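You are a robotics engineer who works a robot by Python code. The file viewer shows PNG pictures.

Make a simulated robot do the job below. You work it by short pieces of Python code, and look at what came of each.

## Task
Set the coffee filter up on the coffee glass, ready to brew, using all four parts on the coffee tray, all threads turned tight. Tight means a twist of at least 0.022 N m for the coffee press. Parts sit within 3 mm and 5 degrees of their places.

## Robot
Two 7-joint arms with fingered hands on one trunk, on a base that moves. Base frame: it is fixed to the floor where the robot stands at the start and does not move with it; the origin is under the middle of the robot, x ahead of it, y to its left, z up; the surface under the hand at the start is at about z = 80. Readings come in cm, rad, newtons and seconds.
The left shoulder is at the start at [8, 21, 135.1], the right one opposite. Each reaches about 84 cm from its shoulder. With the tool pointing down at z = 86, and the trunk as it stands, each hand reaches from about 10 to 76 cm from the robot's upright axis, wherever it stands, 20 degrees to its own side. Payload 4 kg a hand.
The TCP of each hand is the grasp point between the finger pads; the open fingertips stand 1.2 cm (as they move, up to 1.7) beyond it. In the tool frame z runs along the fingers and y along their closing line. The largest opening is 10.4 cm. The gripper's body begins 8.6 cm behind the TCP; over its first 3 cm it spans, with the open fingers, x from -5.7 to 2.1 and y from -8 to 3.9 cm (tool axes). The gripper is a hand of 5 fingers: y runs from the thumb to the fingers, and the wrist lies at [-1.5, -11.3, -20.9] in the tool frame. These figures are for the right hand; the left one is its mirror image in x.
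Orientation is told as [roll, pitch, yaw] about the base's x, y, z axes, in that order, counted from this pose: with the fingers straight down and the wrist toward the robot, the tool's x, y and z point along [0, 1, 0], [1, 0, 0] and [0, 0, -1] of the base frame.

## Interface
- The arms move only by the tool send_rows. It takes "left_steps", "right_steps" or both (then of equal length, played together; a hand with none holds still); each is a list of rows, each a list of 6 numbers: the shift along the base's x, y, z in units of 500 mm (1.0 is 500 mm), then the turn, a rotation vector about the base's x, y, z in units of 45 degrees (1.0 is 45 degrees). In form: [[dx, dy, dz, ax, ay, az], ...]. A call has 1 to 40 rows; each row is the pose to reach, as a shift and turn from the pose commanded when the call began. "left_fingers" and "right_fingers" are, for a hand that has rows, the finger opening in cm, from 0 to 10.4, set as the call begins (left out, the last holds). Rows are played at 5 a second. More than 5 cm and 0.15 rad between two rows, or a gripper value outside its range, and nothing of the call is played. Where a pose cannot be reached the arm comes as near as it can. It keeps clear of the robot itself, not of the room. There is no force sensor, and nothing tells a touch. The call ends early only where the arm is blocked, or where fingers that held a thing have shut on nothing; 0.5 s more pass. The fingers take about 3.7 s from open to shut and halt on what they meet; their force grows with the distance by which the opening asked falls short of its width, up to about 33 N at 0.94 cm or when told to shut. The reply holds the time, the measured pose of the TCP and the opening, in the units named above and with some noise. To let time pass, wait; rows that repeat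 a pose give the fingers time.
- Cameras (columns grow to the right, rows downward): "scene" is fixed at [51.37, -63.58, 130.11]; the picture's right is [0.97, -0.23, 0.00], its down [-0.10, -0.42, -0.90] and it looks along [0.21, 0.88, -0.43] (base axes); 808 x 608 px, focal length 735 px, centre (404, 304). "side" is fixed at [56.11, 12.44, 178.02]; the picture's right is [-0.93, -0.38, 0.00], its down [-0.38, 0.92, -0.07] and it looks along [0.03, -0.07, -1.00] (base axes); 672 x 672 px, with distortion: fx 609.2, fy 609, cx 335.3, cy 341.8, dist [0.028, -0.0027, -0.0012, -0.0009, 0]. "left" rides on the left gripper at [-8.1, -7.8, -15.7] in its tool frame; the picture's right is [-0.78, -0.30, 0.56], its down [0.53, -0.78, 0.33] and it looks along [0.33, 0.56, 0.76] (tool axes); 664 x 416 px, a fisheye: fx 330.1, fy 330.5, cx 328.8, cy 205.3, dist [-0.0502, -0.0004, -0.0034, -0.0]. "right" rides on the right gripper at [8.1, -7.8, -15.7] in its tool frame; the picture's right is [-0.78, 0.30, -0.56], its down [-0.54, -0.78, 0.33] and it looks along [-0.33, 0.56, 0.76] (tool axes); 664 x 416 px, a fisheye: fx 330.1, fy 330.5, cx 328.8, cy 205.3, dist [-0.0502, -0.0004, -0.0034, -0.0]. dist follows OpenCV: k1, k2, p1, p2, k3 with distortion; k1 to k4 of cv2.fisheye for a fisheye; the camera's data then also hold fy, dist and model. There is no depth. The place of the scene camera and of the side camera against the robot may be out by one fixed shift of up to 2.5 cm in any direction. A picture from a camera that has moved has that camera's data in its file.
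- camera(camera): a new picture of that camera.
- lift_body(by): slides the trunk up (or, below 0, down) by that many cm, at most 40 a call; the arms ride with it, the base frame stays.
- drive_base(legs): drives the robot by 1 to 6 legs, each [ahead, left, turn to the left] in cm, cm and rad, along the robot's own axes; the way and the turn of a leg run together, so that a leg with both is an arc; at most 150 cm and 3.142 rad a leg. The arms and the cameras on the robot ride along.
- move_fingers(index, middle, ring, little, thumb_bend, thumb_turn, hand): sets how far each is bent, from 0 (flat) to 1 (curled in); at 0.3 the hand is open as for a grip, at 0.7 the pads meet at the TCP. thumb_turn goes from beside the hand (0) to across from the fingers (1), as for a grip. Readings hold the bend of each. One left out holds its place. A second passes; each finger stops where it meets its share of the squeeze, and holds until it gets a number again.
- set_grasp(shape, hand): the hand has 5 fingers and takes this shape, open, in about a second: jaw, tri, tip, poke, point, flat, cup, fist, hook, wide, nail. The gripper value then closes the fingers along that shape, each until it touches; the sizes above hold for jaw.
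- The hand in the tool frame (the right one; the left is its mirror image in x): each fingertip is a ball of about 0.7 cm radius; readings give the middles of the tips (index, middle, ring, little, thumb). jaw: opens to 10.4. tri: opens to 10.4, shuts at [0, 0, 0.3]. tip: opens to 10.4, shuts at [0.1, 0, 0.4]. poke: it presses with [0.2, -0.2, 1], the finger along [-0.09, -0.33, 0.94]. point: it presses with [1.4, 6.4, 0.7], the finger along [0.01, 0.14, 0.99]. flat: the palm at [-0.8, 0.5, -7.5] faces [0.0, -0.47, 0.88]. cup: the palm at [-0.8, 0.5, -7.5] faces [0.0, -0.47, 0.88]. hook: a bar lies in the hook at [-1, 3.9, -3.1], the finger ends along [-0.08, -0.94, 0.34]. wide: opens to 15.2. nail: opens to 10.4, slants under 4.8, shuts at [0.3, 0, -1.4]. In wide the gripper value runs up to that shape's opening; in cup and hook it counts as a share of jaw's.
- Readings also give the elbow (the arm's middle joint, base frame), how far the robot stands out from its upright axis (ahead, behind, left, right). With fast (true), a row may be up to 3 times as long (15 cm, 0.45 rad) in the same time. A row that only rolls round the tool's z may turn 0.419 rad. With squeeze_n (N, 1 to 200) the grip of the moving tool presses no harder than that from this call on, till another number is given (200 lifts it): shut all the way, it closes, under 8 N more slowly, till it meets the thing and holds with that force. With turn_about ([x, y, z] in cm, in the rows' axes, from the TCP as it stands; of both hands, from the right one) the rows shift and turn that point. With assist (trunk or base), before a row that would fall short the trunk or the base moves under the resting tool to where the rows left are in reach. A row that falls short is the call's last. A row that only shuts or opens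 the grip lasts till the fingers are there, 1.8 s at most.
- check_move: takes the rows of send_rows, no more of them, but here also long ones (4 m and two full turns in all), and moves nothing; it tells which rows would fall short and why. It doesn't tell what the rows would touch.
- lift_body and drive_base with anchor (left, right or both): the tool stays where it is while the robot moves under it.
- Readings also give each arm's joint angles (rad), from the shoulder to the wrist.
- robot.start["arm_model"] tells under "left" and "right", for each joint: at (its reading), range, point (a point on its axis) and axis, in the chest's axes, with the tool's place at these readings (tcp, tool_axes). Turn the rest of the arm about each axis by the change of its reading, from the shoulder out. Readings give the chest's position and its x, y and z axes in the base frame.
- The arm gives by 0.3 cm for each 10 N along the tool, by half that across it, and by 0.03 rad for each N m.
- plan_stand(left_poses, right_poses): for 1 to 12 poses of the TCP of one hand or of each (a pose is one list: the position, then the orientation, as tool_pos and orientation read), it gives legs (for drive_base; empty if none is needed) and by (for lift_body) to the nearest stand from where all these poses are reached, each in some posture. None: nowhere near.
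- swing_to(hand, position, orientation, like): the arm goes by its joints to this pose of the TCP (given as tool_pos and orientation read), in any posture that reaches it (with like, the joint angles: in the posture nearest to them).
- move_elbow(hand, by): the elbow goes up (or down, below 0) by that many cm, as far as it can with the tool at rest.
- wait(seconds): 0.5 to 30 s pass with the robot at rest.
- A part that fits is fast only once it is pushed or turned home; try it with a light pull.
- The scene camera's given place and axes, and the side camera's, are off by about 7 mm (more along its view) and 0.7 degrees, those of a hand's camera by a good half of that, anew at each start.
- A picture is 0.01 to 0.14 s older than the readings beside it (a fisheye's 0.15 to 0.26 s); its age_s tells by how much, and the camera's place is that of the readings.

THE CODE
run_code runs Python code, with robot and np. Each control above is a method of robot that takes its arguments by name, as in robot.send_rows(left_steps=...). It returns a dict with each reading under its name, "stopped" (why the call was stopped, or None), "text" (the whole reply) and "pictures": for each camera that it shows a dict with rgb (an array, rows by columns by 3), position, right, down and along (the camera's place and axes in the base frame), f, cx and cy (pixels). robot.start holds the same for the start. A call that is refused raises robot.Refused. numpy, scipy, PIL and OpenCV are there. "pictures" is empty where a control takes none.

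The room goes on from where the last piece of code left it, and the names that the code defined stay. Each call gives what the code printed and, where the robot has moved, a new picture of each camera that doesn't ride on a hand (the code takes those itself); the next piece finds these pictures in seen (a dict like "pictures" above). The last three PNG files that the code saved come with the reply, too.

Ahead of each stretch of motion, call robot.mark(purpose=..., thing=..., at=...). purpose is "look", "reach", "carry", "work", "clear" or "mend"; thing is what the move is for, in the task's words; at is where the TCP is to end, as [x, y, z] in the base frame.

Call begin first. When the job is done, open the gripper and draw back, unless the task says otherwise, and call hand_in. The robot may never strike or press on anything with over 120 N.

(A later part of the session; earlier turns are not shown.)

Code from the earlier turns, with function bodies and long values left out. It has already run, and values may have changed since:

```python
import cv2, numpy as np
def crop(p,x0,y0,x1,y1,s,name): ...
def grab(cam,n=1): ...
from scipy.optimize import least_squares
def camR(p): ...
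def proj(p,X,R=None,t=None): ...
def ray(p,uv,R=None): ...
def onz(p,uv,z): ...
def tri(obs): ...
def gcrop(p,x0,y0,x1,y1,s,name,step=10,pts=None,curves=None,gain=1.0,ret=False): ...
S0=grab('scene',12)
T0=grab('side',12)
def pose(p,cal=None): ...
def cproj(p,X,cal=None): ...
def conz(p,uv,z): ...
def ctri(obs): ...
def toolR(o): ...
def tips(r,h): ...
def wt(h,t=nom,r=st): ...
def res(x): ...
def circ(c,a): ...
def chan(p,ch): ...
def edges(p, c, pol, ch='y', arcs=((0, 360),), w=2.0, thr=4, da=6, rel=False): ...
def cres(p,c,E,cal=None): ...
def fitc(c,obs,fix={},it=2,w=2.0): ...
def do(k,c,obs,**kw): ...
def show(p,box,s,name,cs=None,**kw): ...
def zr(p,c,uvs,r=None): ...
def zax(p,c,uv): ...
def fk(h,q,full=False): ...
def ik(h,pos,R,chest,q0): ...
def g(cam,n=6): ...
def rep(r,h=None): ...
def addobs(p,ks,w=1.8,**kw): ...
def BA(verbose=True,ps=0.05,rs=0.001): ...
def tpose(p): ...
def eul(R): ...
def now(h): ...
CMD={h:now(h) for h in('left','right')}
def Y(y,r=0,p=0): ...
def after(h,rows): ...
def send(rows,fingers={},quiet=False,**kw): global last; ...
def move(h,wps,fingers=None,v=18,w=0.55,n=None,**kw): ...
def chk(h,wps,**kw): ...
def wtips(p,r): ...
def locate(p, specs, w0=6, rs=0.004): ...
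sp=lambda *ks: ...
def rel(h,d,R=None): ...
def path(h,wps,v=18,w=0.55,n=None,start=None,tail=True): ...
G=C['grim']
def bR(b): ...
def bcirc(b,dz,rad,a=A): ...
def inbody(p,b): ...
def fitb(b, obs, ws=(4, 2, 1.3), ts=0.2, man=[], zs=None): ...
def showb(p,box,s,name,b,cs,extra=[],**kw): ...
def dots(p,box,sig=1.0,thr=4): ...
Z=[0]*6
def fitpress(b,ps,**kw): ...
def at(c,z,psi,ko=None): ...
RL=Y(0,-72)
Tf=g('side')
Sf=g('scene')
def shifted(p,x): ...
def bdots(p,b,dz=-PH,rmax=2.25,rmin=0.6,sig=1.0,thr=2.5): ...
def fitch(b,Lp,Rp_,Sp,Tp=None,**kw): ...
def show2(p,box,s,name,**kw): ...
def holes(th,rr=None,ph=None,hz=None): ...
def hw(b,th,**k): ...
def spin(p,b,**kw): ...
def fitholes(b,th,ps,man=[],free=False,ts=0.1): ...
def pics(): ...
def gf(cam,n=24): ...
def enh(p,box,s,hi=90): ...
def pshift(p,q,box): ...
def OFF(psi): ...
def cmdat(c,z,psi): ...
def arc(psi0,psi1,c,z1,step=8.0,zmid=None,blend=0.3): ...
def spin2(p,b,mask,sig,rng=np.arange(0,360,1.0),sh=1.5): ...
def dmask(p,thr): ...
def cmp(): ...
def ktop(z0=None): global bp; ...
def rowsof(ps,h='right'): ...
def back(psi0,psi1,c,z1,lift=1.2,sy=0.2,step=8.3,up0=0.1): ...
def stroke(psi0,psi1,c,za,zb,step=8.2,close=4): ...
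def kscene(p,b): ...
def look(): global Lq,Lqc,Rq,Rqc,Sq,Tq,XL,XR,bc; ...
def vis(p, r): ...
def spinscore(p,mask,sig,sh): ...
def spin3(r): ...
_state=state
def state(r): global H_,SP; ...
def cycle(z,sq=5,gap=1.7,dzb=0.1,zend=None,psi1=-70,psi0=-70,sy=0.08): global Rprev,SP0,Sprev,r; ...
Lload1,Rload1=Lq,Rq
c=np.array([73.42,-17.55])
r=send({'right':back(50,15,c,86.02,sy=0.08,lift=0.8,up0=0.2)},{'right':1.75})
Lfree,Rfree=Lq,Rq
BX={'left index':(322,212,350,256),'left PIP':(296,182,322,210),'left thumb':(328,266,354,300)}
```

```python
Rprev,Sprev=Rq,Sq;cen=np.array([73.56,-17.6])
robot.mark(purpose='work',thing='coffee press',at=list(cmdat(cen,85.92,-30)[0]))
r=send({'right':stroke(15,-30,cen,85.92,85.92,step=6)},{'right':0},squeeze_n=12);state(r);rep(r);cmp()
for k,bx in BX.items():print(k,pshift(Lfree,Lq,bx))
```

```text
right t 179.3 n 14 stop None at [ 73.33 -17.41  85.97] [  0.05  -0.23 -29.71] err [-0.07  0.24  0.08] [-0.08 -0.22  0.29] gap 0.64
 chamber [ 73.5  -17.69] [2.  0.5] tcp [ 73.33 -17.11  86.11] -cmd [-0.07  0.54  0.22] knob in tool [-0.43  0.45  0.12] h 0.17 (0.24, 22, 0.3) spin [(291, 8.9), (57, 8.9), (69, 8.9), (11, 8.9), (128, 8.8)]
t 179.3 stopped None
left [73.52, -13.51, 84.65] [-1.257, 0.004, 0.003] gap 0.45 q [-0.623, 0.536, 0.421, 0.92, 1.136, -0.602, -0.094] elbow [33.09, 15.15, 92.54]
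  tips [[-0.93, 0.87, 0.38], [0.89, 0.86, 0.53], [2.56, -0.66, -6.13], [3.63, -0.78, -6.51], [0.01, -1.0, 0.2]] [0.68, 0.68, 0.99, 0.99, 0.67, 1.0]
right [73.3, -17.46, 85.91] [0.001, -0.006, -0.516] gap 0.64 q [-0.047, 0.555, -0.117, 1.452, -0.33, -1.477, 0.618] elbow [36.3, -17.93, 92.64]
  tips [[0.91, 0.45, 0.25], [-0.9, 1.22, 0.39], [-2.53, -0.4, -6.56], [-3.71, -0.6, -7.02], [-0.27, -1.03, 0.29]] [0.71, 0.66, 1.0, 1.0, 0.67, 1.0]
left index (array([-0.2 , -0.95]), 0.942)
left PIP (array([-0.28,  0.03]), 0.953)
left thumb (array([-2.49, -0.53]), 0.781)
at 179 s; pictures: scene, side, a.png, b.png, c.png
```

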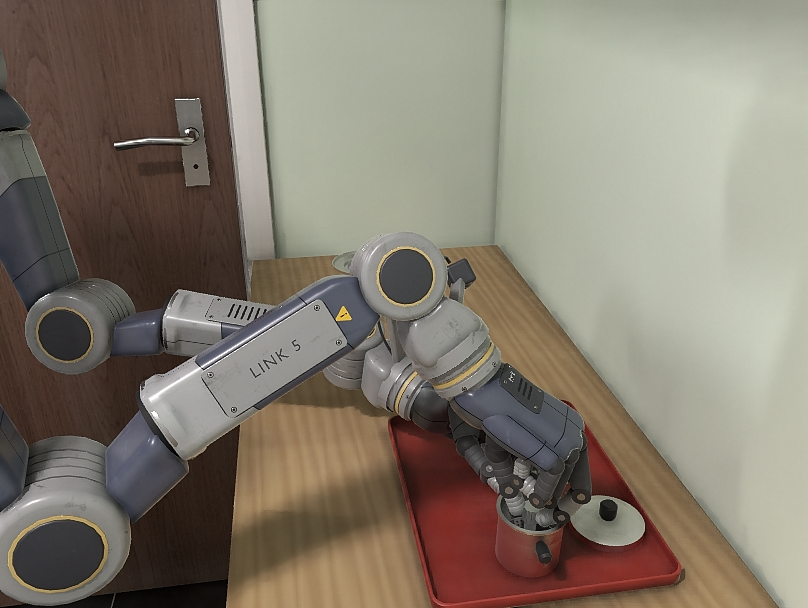

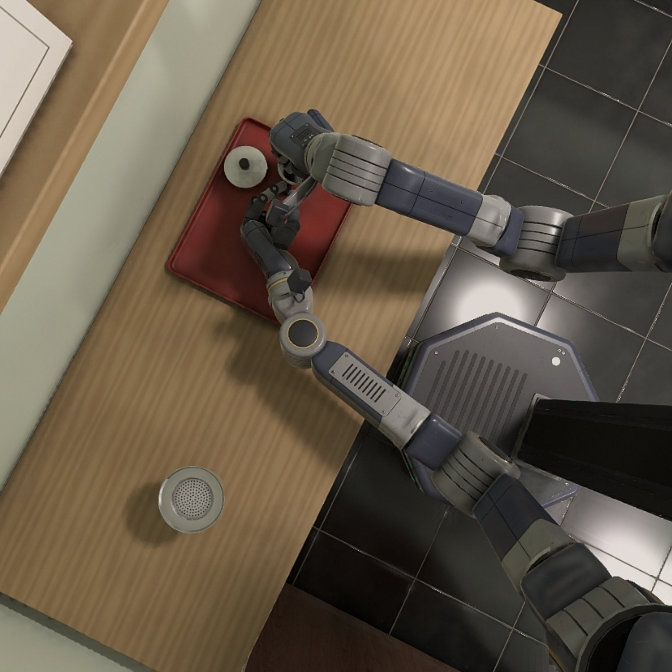

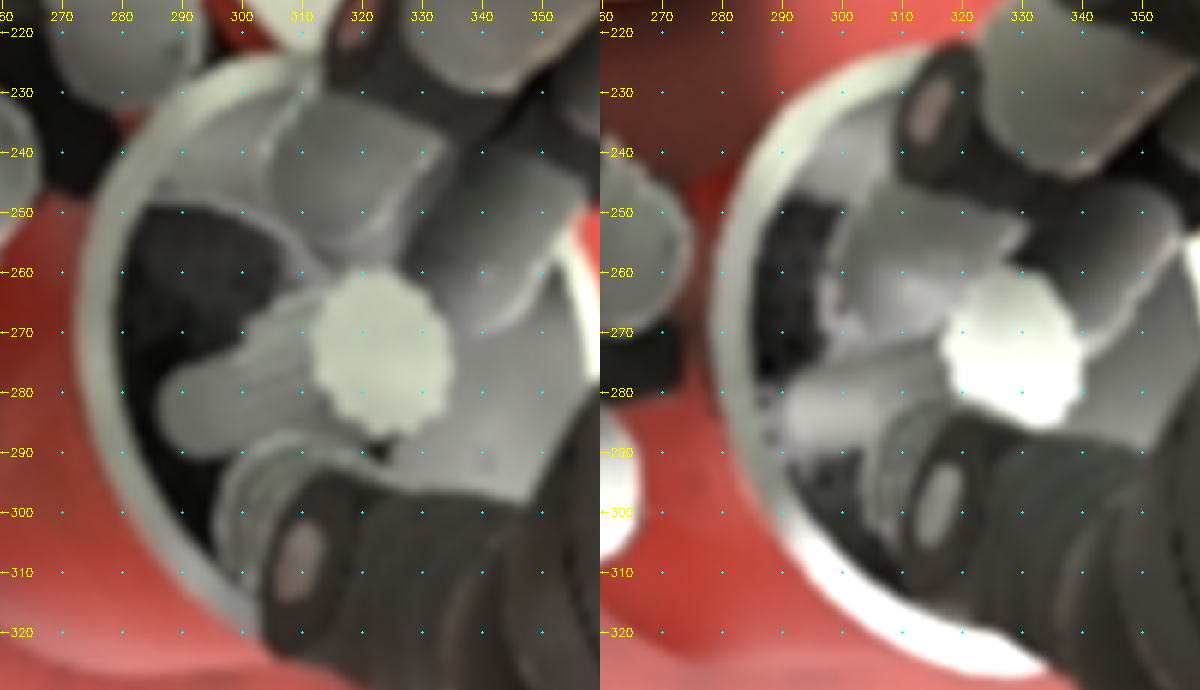

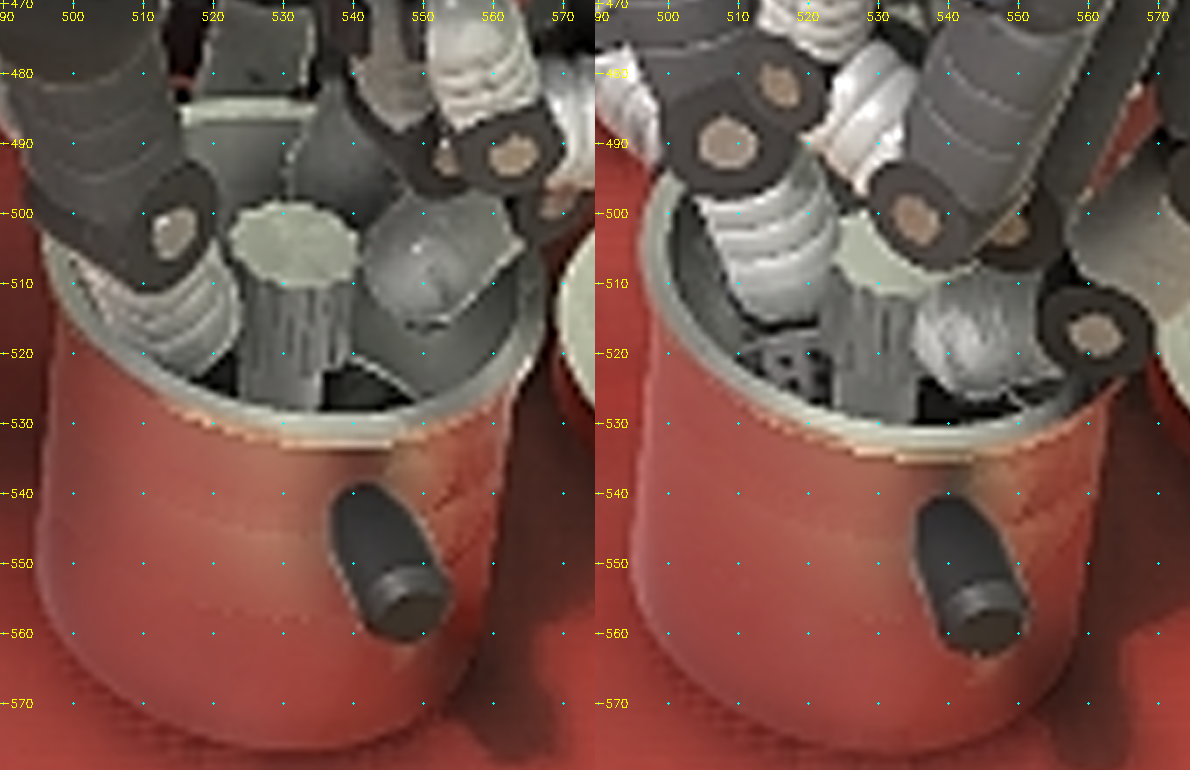

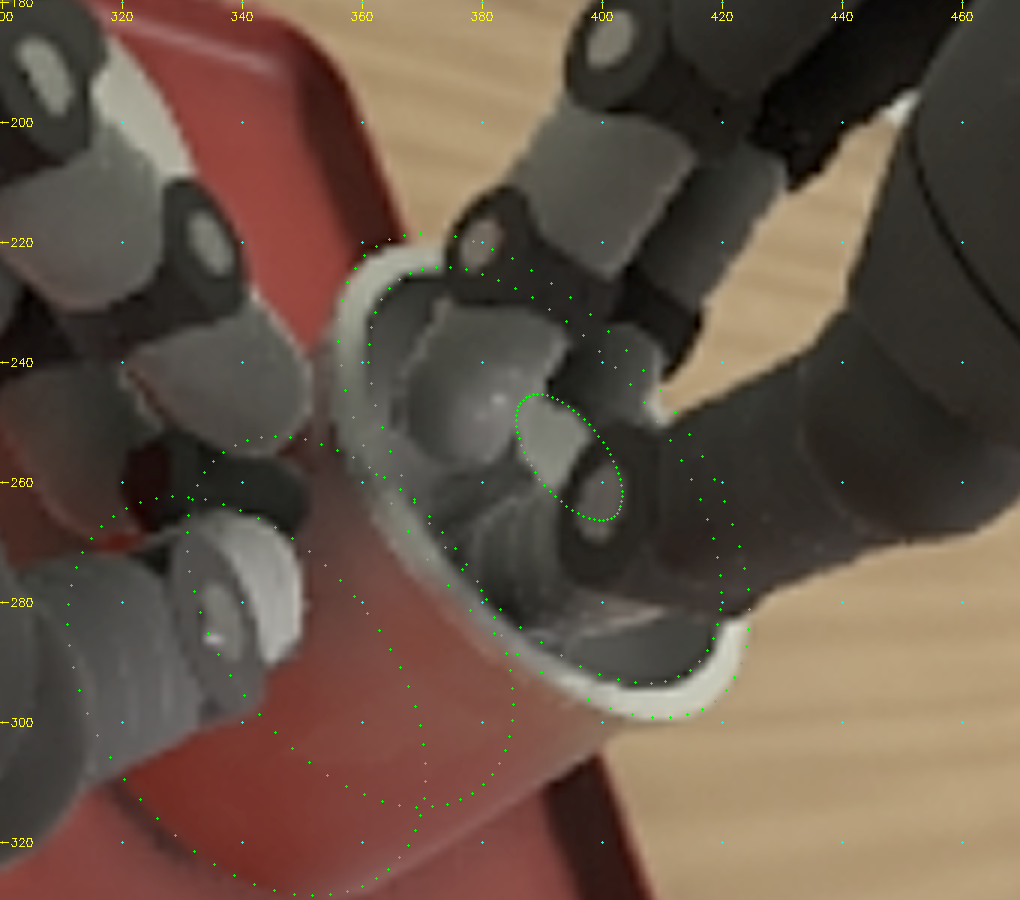

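```python
c=np.array([73.53,-17.62]);PSB=10
def bodycmd(z,psi=PSB,c=c): 
    R=Y(psi);return np.array([c[0],c[1],z])-R@[0,0.08,0]-OFF(psi),R
robot.mark(purpose='reach',thing='filter chamber',at=list(bodycmd(84.6)[0]))
p0,R0_=CMD['right'];p1=cmdat(c,86.1,-30)[0]+R0_@[0,0.1,0]
r=send({'right':rowsof([((p0+p1)/2,R0_),(p1,R0_)])},{'right':1.8})
r=move('right',[(p1+[0,0,1.3],R0_),bodycmd(87.8,-10),bodycmd(87.6)],fingers=7.8,v=5,w=0.4);rep(r,'right')
state(r);cmp()
```

```text
right t 180.2 n 2 stop None at [ 73.37 -17.64  86.16] [  0.01  -0.06 -30.05] err [-0.08  0.08  0.09] [-0.02 -0.06 -0.05] gap 1.74
right t 183.1 n 13 stop None at [ 73.4  -17.66  87.55] [ 0.16  0.19 10.16] err [-0.29  0.01 -0.04] [0.12 0.22 0.16] gap 7.74
t 183.1 stopped None
right [73.58, -17.71, 87.52] [0.001, 0.004, 0.175] gap 7.74 q [0.162, 0.576, -0.131, 1.484, 0.199, -1.421, -0.173] elbow [36.47, -20.59, 93.06]
  tips [[0.93, 4.56, 0.45], [-1.0, 4.66, 0.43], [-2.51, -0.73, -5.56], [-3.67, -0.79, -6.16], [-0.01, -4.71, 0.3]] [0.4, 0.4, 0.95, 0.96, 0.4, 0.99]
 chamber [ 73.25 -17.58] [-0.1  0.2] tcp [ 73.66 -17.52  87.6 ] -cmd [-0.02  0.15  0.01] knob in tool [ 0.01 -0.4   1.48] h 0.29 (0.39, 1, 0.05) spin [(309, 3.6), (250, 3.6), (132, 3.5), (9, 3.4), (192, 3.2)]
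at 183 s; pictures: scene, side, a.png, b.png, c.png
```

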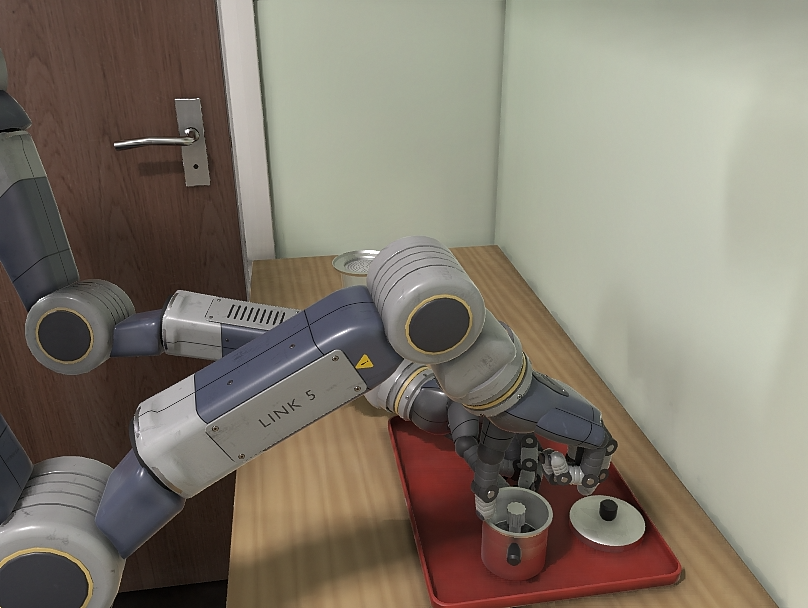

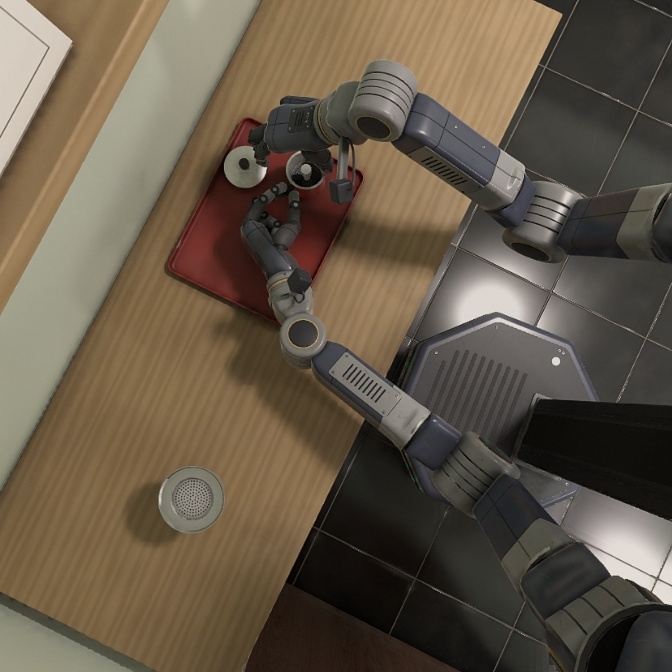

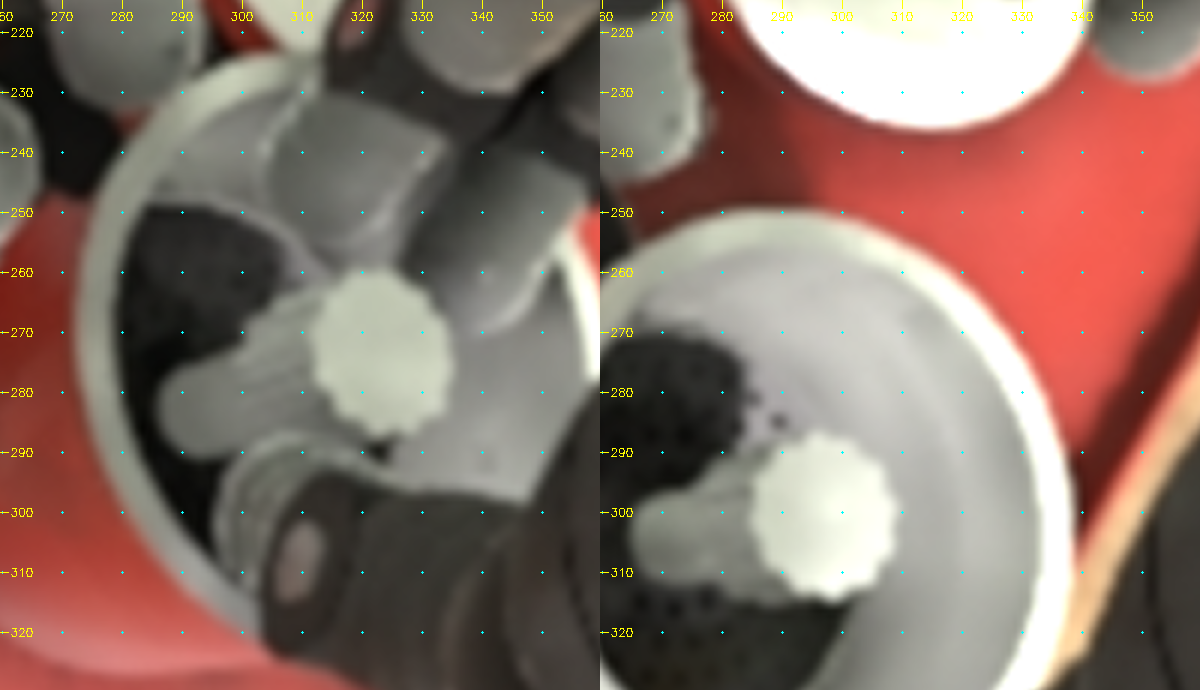

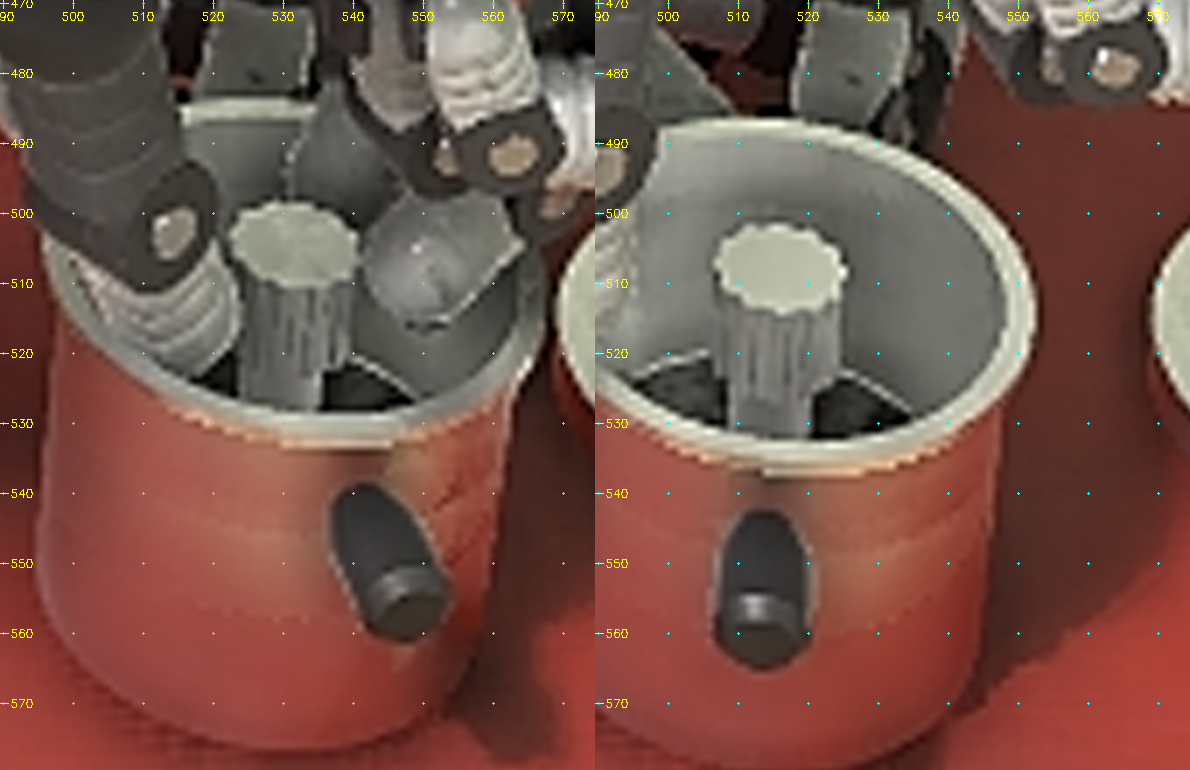

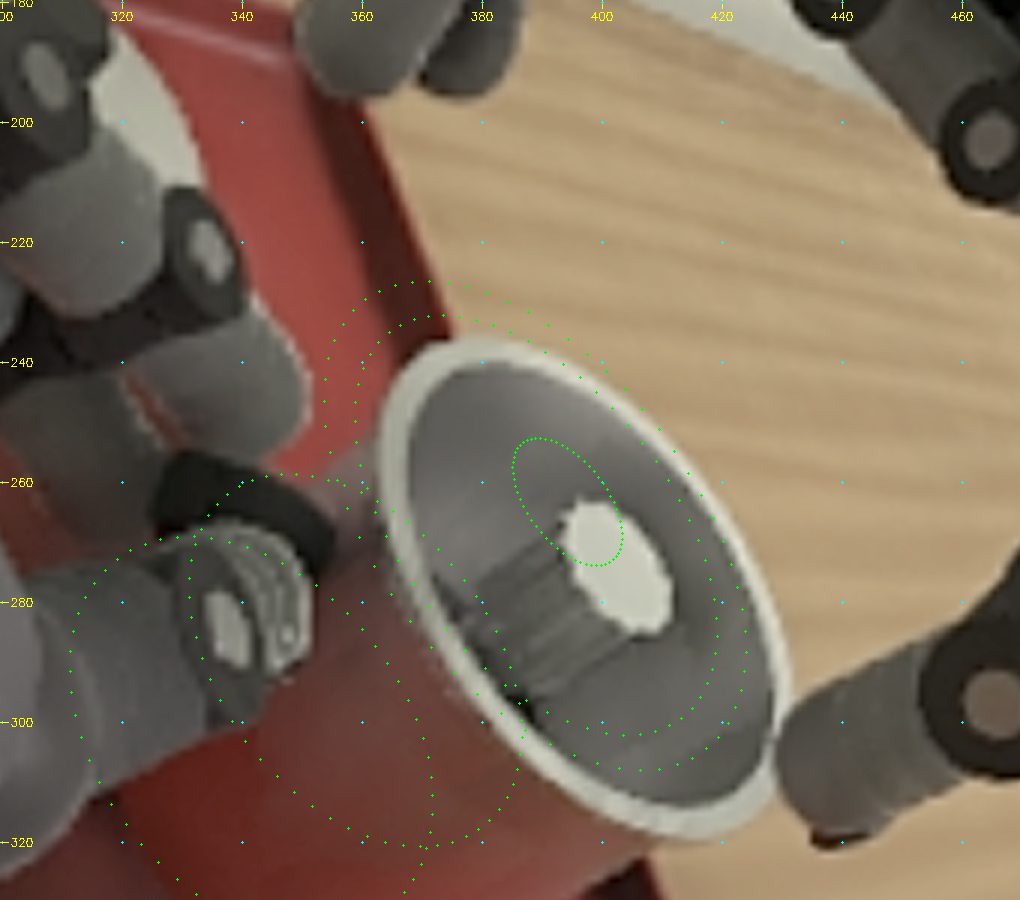

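```python
def haz(p,uv,b):
    X=conz(p,[uv],b[2]-1.27)[0];d=b[:2]-X[:2];return round(np.degrees(np.arctan2(d[1],d[0])),1),round(np.hypot(*d),2)
print('before',haz(Sprev,(547.8,557.2),np.array([73.54,-17.59,85.83])))
bc=np.array([*conz(Sq,[(517,511.5)],85.83)[0],0,0]);print(bc)
_state(r);print('now',haz(Sq,(513.3,560.8),bc))
Tq=gf('side',16)
s=spinscore(Tq,vis(Tq,r),0.8,1.0);print(np.argsort(-s)[:12])
show2(Lqc,(320,210,470,350),7,'a.png');show2(Rqc,(220,220,360,355),7,'b.png');show2(Sq,(460,460,580,590),7,'c.png')
# plate on the glass
bpl=fitb([68.4,33.3,89.2,0,0],[(Tf,0,4.68,1,dict(ch='br',da=4)),(Sf,0,4.68,1,dict(ch='br',da=4,rel=True,arcs=((60,300),)))],ws=(3,2,1.3))
d=conz(Tf,dots(Tf,(170,475,215,520),0.8,5),bpl[2]-0.89);rr=np.hypot(*(d[:,:2]-bpl[:2]).T);k=(rr>2.25)&(rr<2.55)
s=least_squares(lambda x:np.hypot(*(d[k,:2]-x[:2]).T)-x[2],[*bpl[:2],2.4]);print('holes',s.x,k.sum())
print('glass by side',fitc(G,[(T0,0,dict(thr=1.5))],fix={2:88.65})[0],fitc(G,[(T0,0,dict(thr=1.5)),(S0,0,dict(thr=1.5))])[0])
```

```text
before (np.float64(84.9), np.float64(4.7))
[ 72.07409078 -17.8938022   85.83         0.           0.        ]
body [ 72.06 -17.65  85.83] tilt [ 1.  -0.4] [(23, 0.11), (36, 0.19), (35, 0.12)]
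shift [-0.05  0.47 -0.09] turn [-0.03 -0.04 -0.  ] [(104, np.float64(0.25)), (118, np.float64(0.75))]
shift [ 0.14  0.09 -0.07] turn [ 0.02  0.01 -0.  ] [(49, np.float64(0.19)), (58, np.float64(0.29))]
tcp [ 73.54 -17.57  87.48] minus cmd [-0.14  0.11 -0.1 ]
knob over rim [('left', 0.23, 36, 0.15), ('right', 0.14, 36, 0.3)] free [ 72.02 -17.61  86.09] in tool [ 0.22 -1.5   1.4 ]
scene (0.21, 36, 0.2) spin [(52, 26.0), (111, 25.7), (354, 25.5), (169, 24.7), (295, 24.2)]
now (np.float64(67.3), np.float64(4.7))
[ 51 353 352  50  52 354 109  53 294 295 110 213]
body [68.36 33.34 89.22] tilt [-1.3 -0.2] [(90, 0.21), (46, 0.2)]
holes [68.37017189 33.34757287  2.40969318] 37
glass by side [68.35818473 33.41454428 88.65        3.44924918] [68.34990862 33.39301371 88.73023609  3.43958805]
at 183 s; pictures: a.png, b.png, c.png
```

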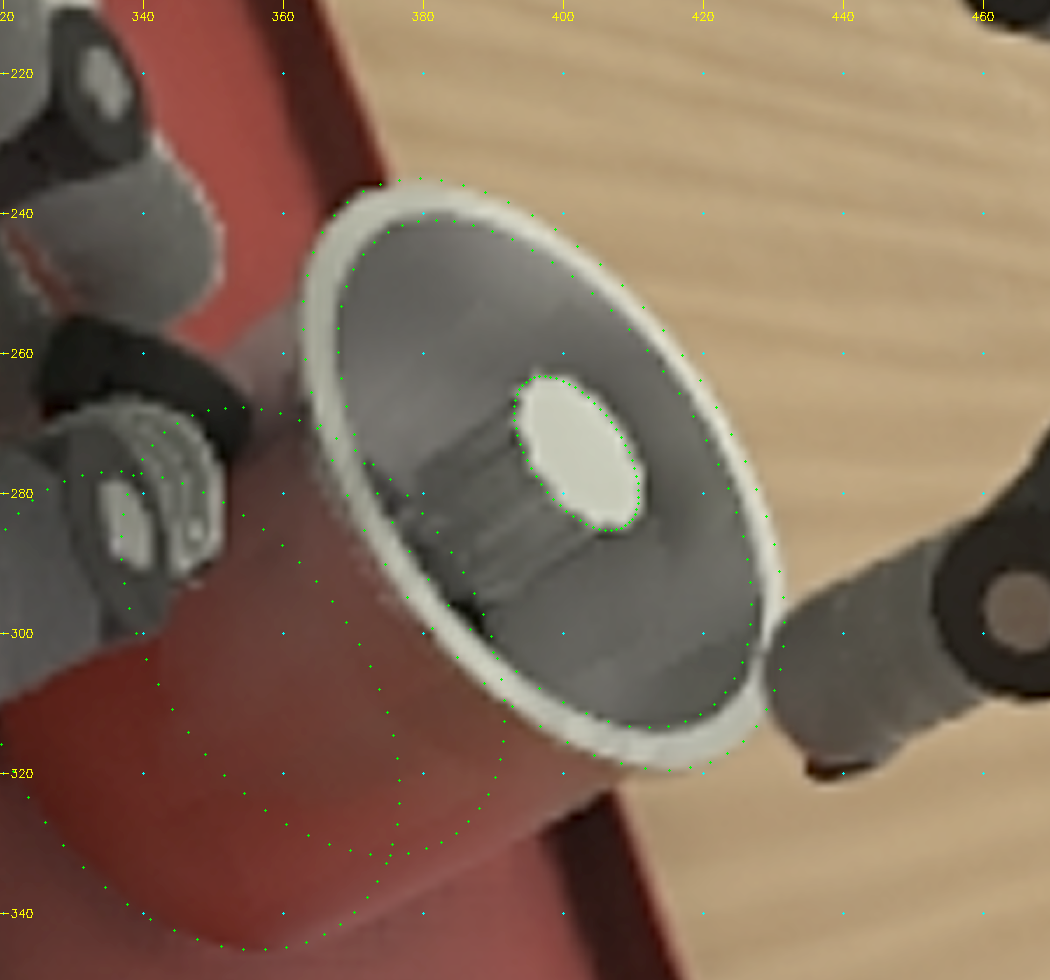

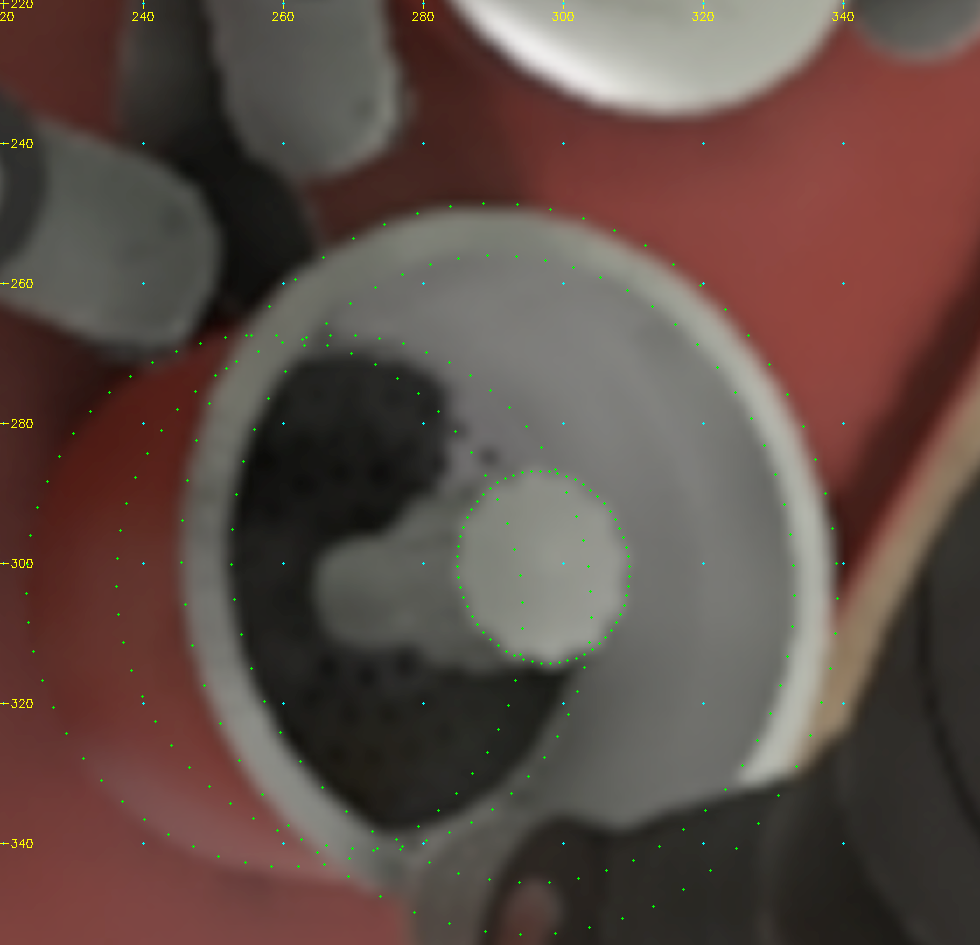

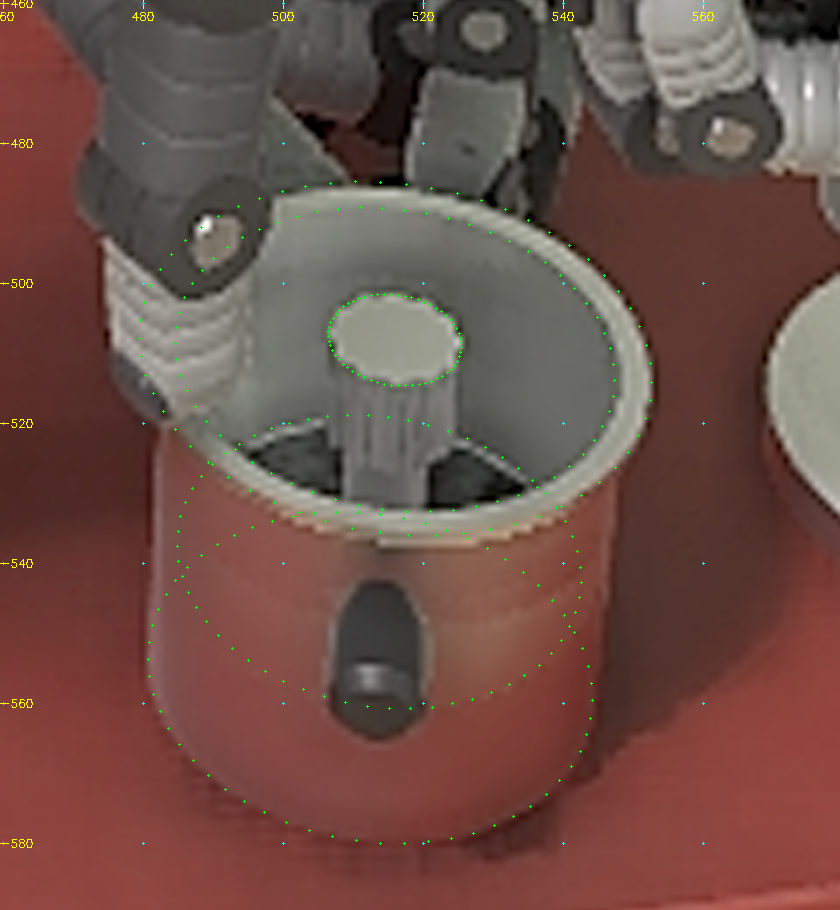

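```python
p=CMD['left'][0];PK=np.array([54,17,89.]);RPK=Y(0,-65)
wps=[(p+[0.4,3.5,1.0],RL),([68,3,88],RL),(PK,RPK)]
chk('left',wps)
robot.mark(purpose='clear',thing='handle of the filter chamber',at=list(PK))
rows=[Z,Z,Z]+path('left',wps,v=[6,16,18])
rl=send({'left':rows},{'left':3.2},squeeze_n=8);rep(rl)
state(rl)
c=bc[:2].copy();t,R=tpose(Rqc)
dd=np.array([*c,84.75])-Y(PSB)@[0,0.1,0]-t;print(dd)
robot.mark(purpose='reach',thing='filter chamber',at=list(CMD['right'][0]+dd))
r=move('right',[rel('right',[dd[0],dd[1],-0.5]),rel('right',dd)],v=4);state(r)
W=wtips(Rqc,r)
show2(Rqc,(250,190,400,360),6,'b.png',pts=cproj(Rqc,W));show2(Sq,(450,450,590,590),7,'c.png',pts=cproj(Sq,W))
```

```text
13 every row is in reach
left fingertips at the last pose, as now bent (base frame): [[54.7, 16.3, 89.6], [54.6, 17.1, 87.9], [53.3, 23.6, 89.3], [53.2, 24.5, 88.5], [52.8, 16.8, 88.8]]
left t 189.0 n 19 stop None at [53.81 16.92 89.04] [-65.3    0.28  -0.13] err [-0.19 -0.08  0.04] [-0.3   0.28 -0.13] gap 3.1
t 189.0 stopped None
left [53.94, 16.99, 88.96] [-1.139, 0.005, 0.0] gap 3.1 q [-0.175, -0.155, 0.66, 1.855, 1.286, -1.41, -0.038] elbow [15.94, 23.67, 89.71]
  tips [[-0.96, 2.29, 0.37], [0.82, 2.19, 0.42], [2.48, -0.71, -5.51], [3.66, -0.91, -6.25], [-0.04, -2.39, 0.33]] [0.57, 0.57, 0.95, 0.96, 0.58, 1.0]
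right [73.39, -17.49, 87.55] [0.001, 0.004, 0.175] gap 7.74 q [0.161, 0.578, -0.131, 1.48, 0.197, -1.419, -0.171] elbow [36.77, -21.04, 92.75]
  tips [[0.93, 4.56, 0.45], [-1.0, 4.66, 0.43], [-2.51, -0.73, -5.56], [-3.67, -0.79, -6.16], [-0.01, -4.71, 0.3]] [0.4, 0.4, 0.95, 0.96, 0.4, 0.99]
 chamber [ 72.05 -17.67] [ 0.7 -0.3] tcp [ 73.45 -17.53  87.55] -cmd [-0.24  0.14 -0.04] knob in tool [ 0.1  -1.39  1.55] h 0.17 (0.2, 36, 0.2) spin [(52, 25.6), (354, 25.5), (110, 25.4), (168, 24.5), (295, 23.8)]
[-1.49393645 -0.15333291 -2.79590299]
right t 191.1 n 7 stop None at [ 72.07 -17.79  84.76] [ 0.12  0.21 10.  ] err [-0.12  0.04 -0.04] [ 0.08  0.22 -0.  ] gap 7.74
 chamber [ 72.05 -17.67] [ 0.7 -0.4] tcp [ 72.05 -17.7   84.69] -cmd [-0.14  0.13 -0.1 ] knob in tool [ 0.03 -0.01 -1.34] h 0.2 (0.2, 36, 0.2) spin [(112, 18.5), (53, 18.5), (354, 18.2), (170, 17.8), (295, 17.2)]
at 191 s; pictures: scene, side, b.png, c.png
```

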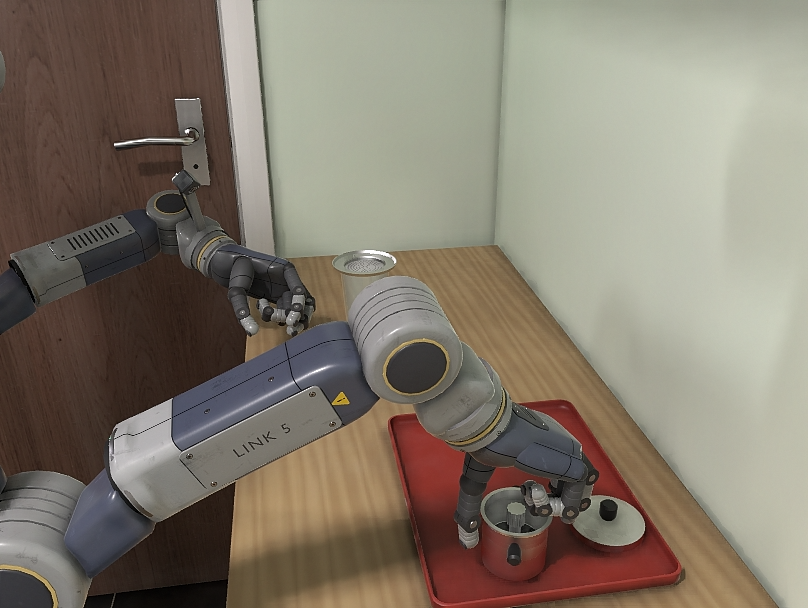

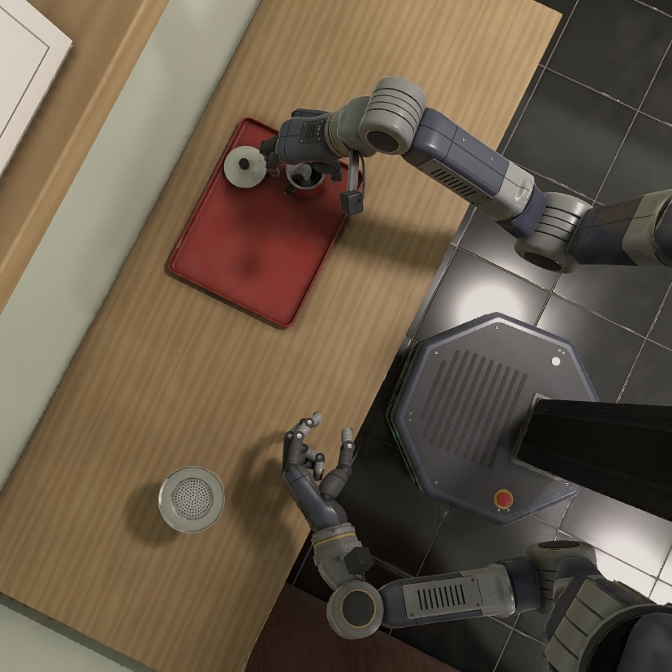

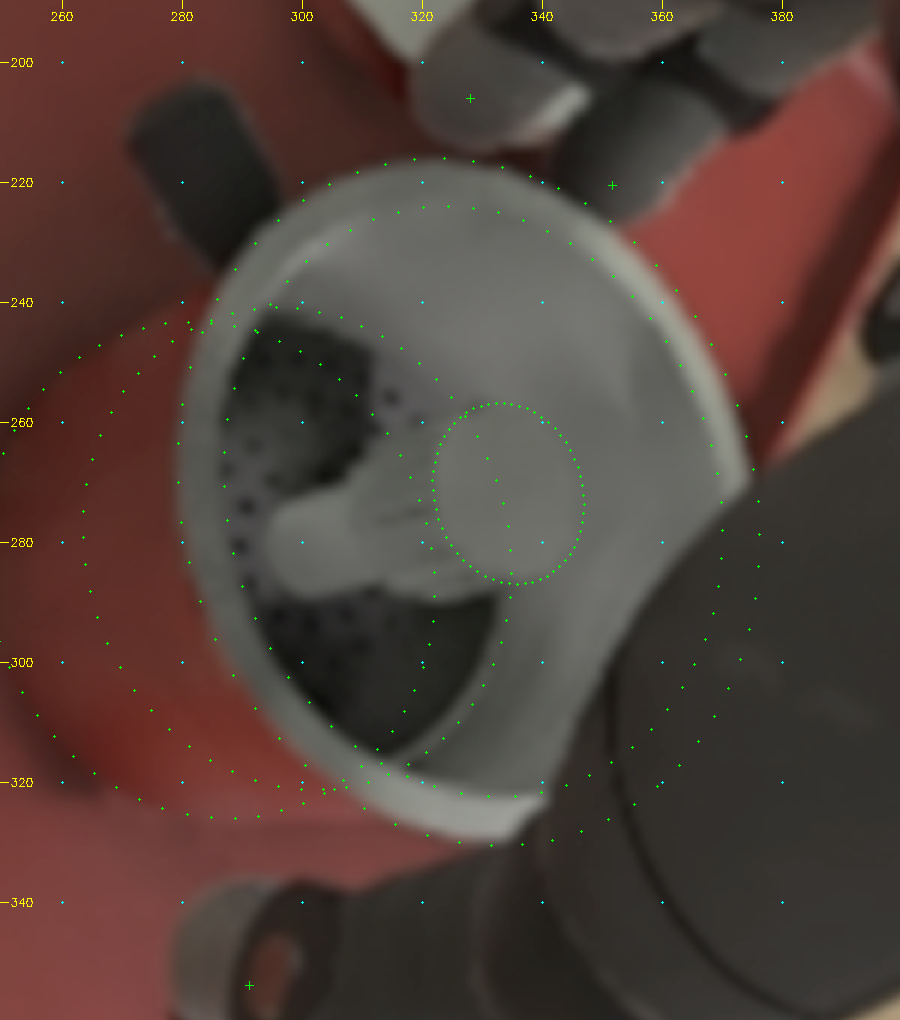

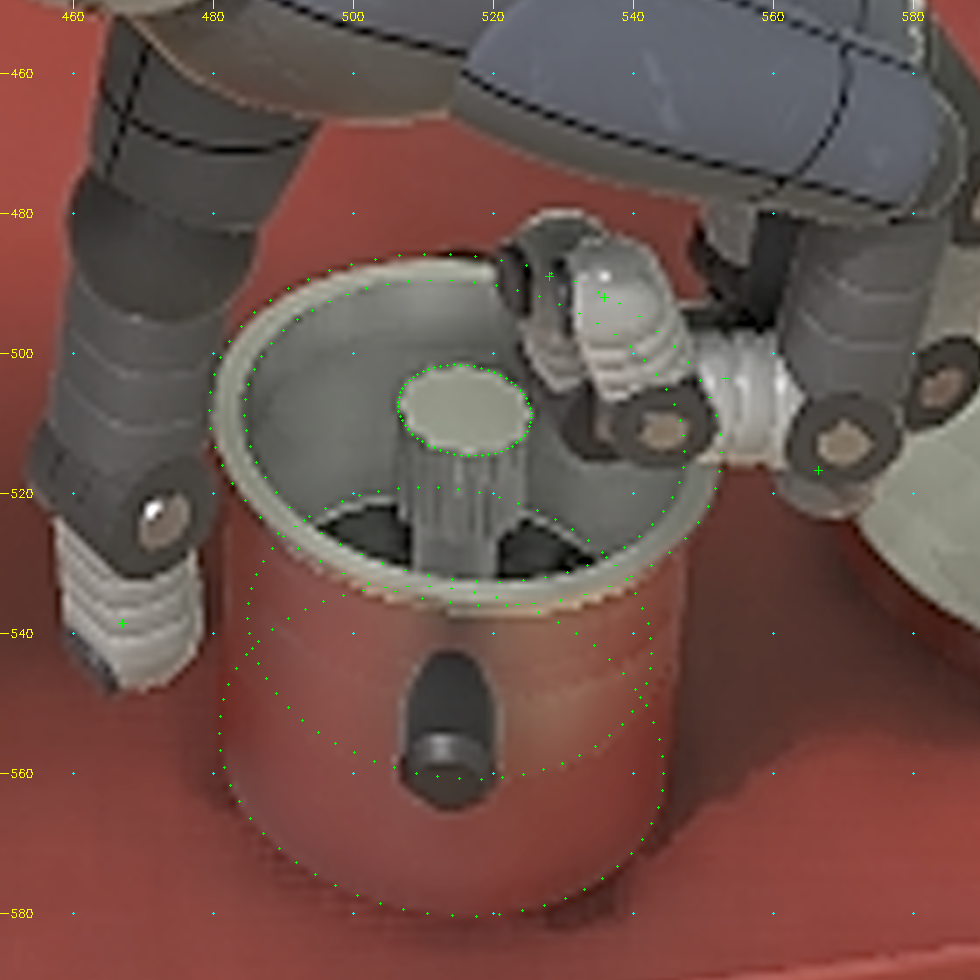

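```python
r=send({'right':[Z]},{'right':0},squeeze_n=8);rep(r,'right');state(r)
W=wtips(Rqc,r)
show2(Rqc,(250,190,400,360),6,'b.png',pts=cproj(Rqc,W));show2(Sq,(450,450,590,590),7,'c.png',pts=cproj(Sq,W))
GP=np.array([68.37,33.35]);PSG=35
p=CMD['right'][0]
wps=[(p+[0,0.2,3.5],Y(PSB)),([71,-3,96],Y(18)),([68.7,27,97.5],Y(33)),([GP[0],GP[1]-0.1,94.3],Y(PSG))]
chk('right',wps+[([GP[0],GP[1],92.4],Y(PSG))])
```

```text
right t 193.0 n 1 stop None at [ 71.96 -17.81  84.77] [ 0.15  0.28 10.09] err [-0.22  0.02 -0.02] [0.1  0.31 0.09] gap 4.94
t 193.0 stopped None
right [71.95, -17.85, 84.73] [0.001, 0.004, 0.175] gap 4.94 q [0.171, 0.49, -0.129, 1.504, 0.195, -1.36, -0.195] elbow [34.28, -20.41, 91.86]
  tips [[0.93, 3.08, 0.47], [-0.89, 3.1, 0.41], [-2.44, -0.73, -6.02], [-3.65, -0.76, -6.54], [0.06, -3.41, 0.26]] [0.52, 0.52, 0.98, 0.99, 0.51, 1.0]
 chamber [ 72.16 -17.69] [0.4 0.1] tcp [ 72.   -17.76  84.75] -cmd [-0.18  0.07 -0.04] knob in tool [ 0.04  0.16 -1.27] h 0.19 (0.2, 36, 0.2) spin [(54, 17.7), (355, 17.7), (112, 17.6), (297, 16.8), (170, 16.7)]
19 every row is in reach
right fingertips at the last pose, as now bent (base frame): [[70.3, 35.8, 91.9], [71.3, 34.4, 91.9], [69.1, 30.9, 98.3], [69.7, 29.9, 98.9], [65.5, 31.4, 92.0]]
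at 193 s; pictures: scene, side, b.png, c.png
```

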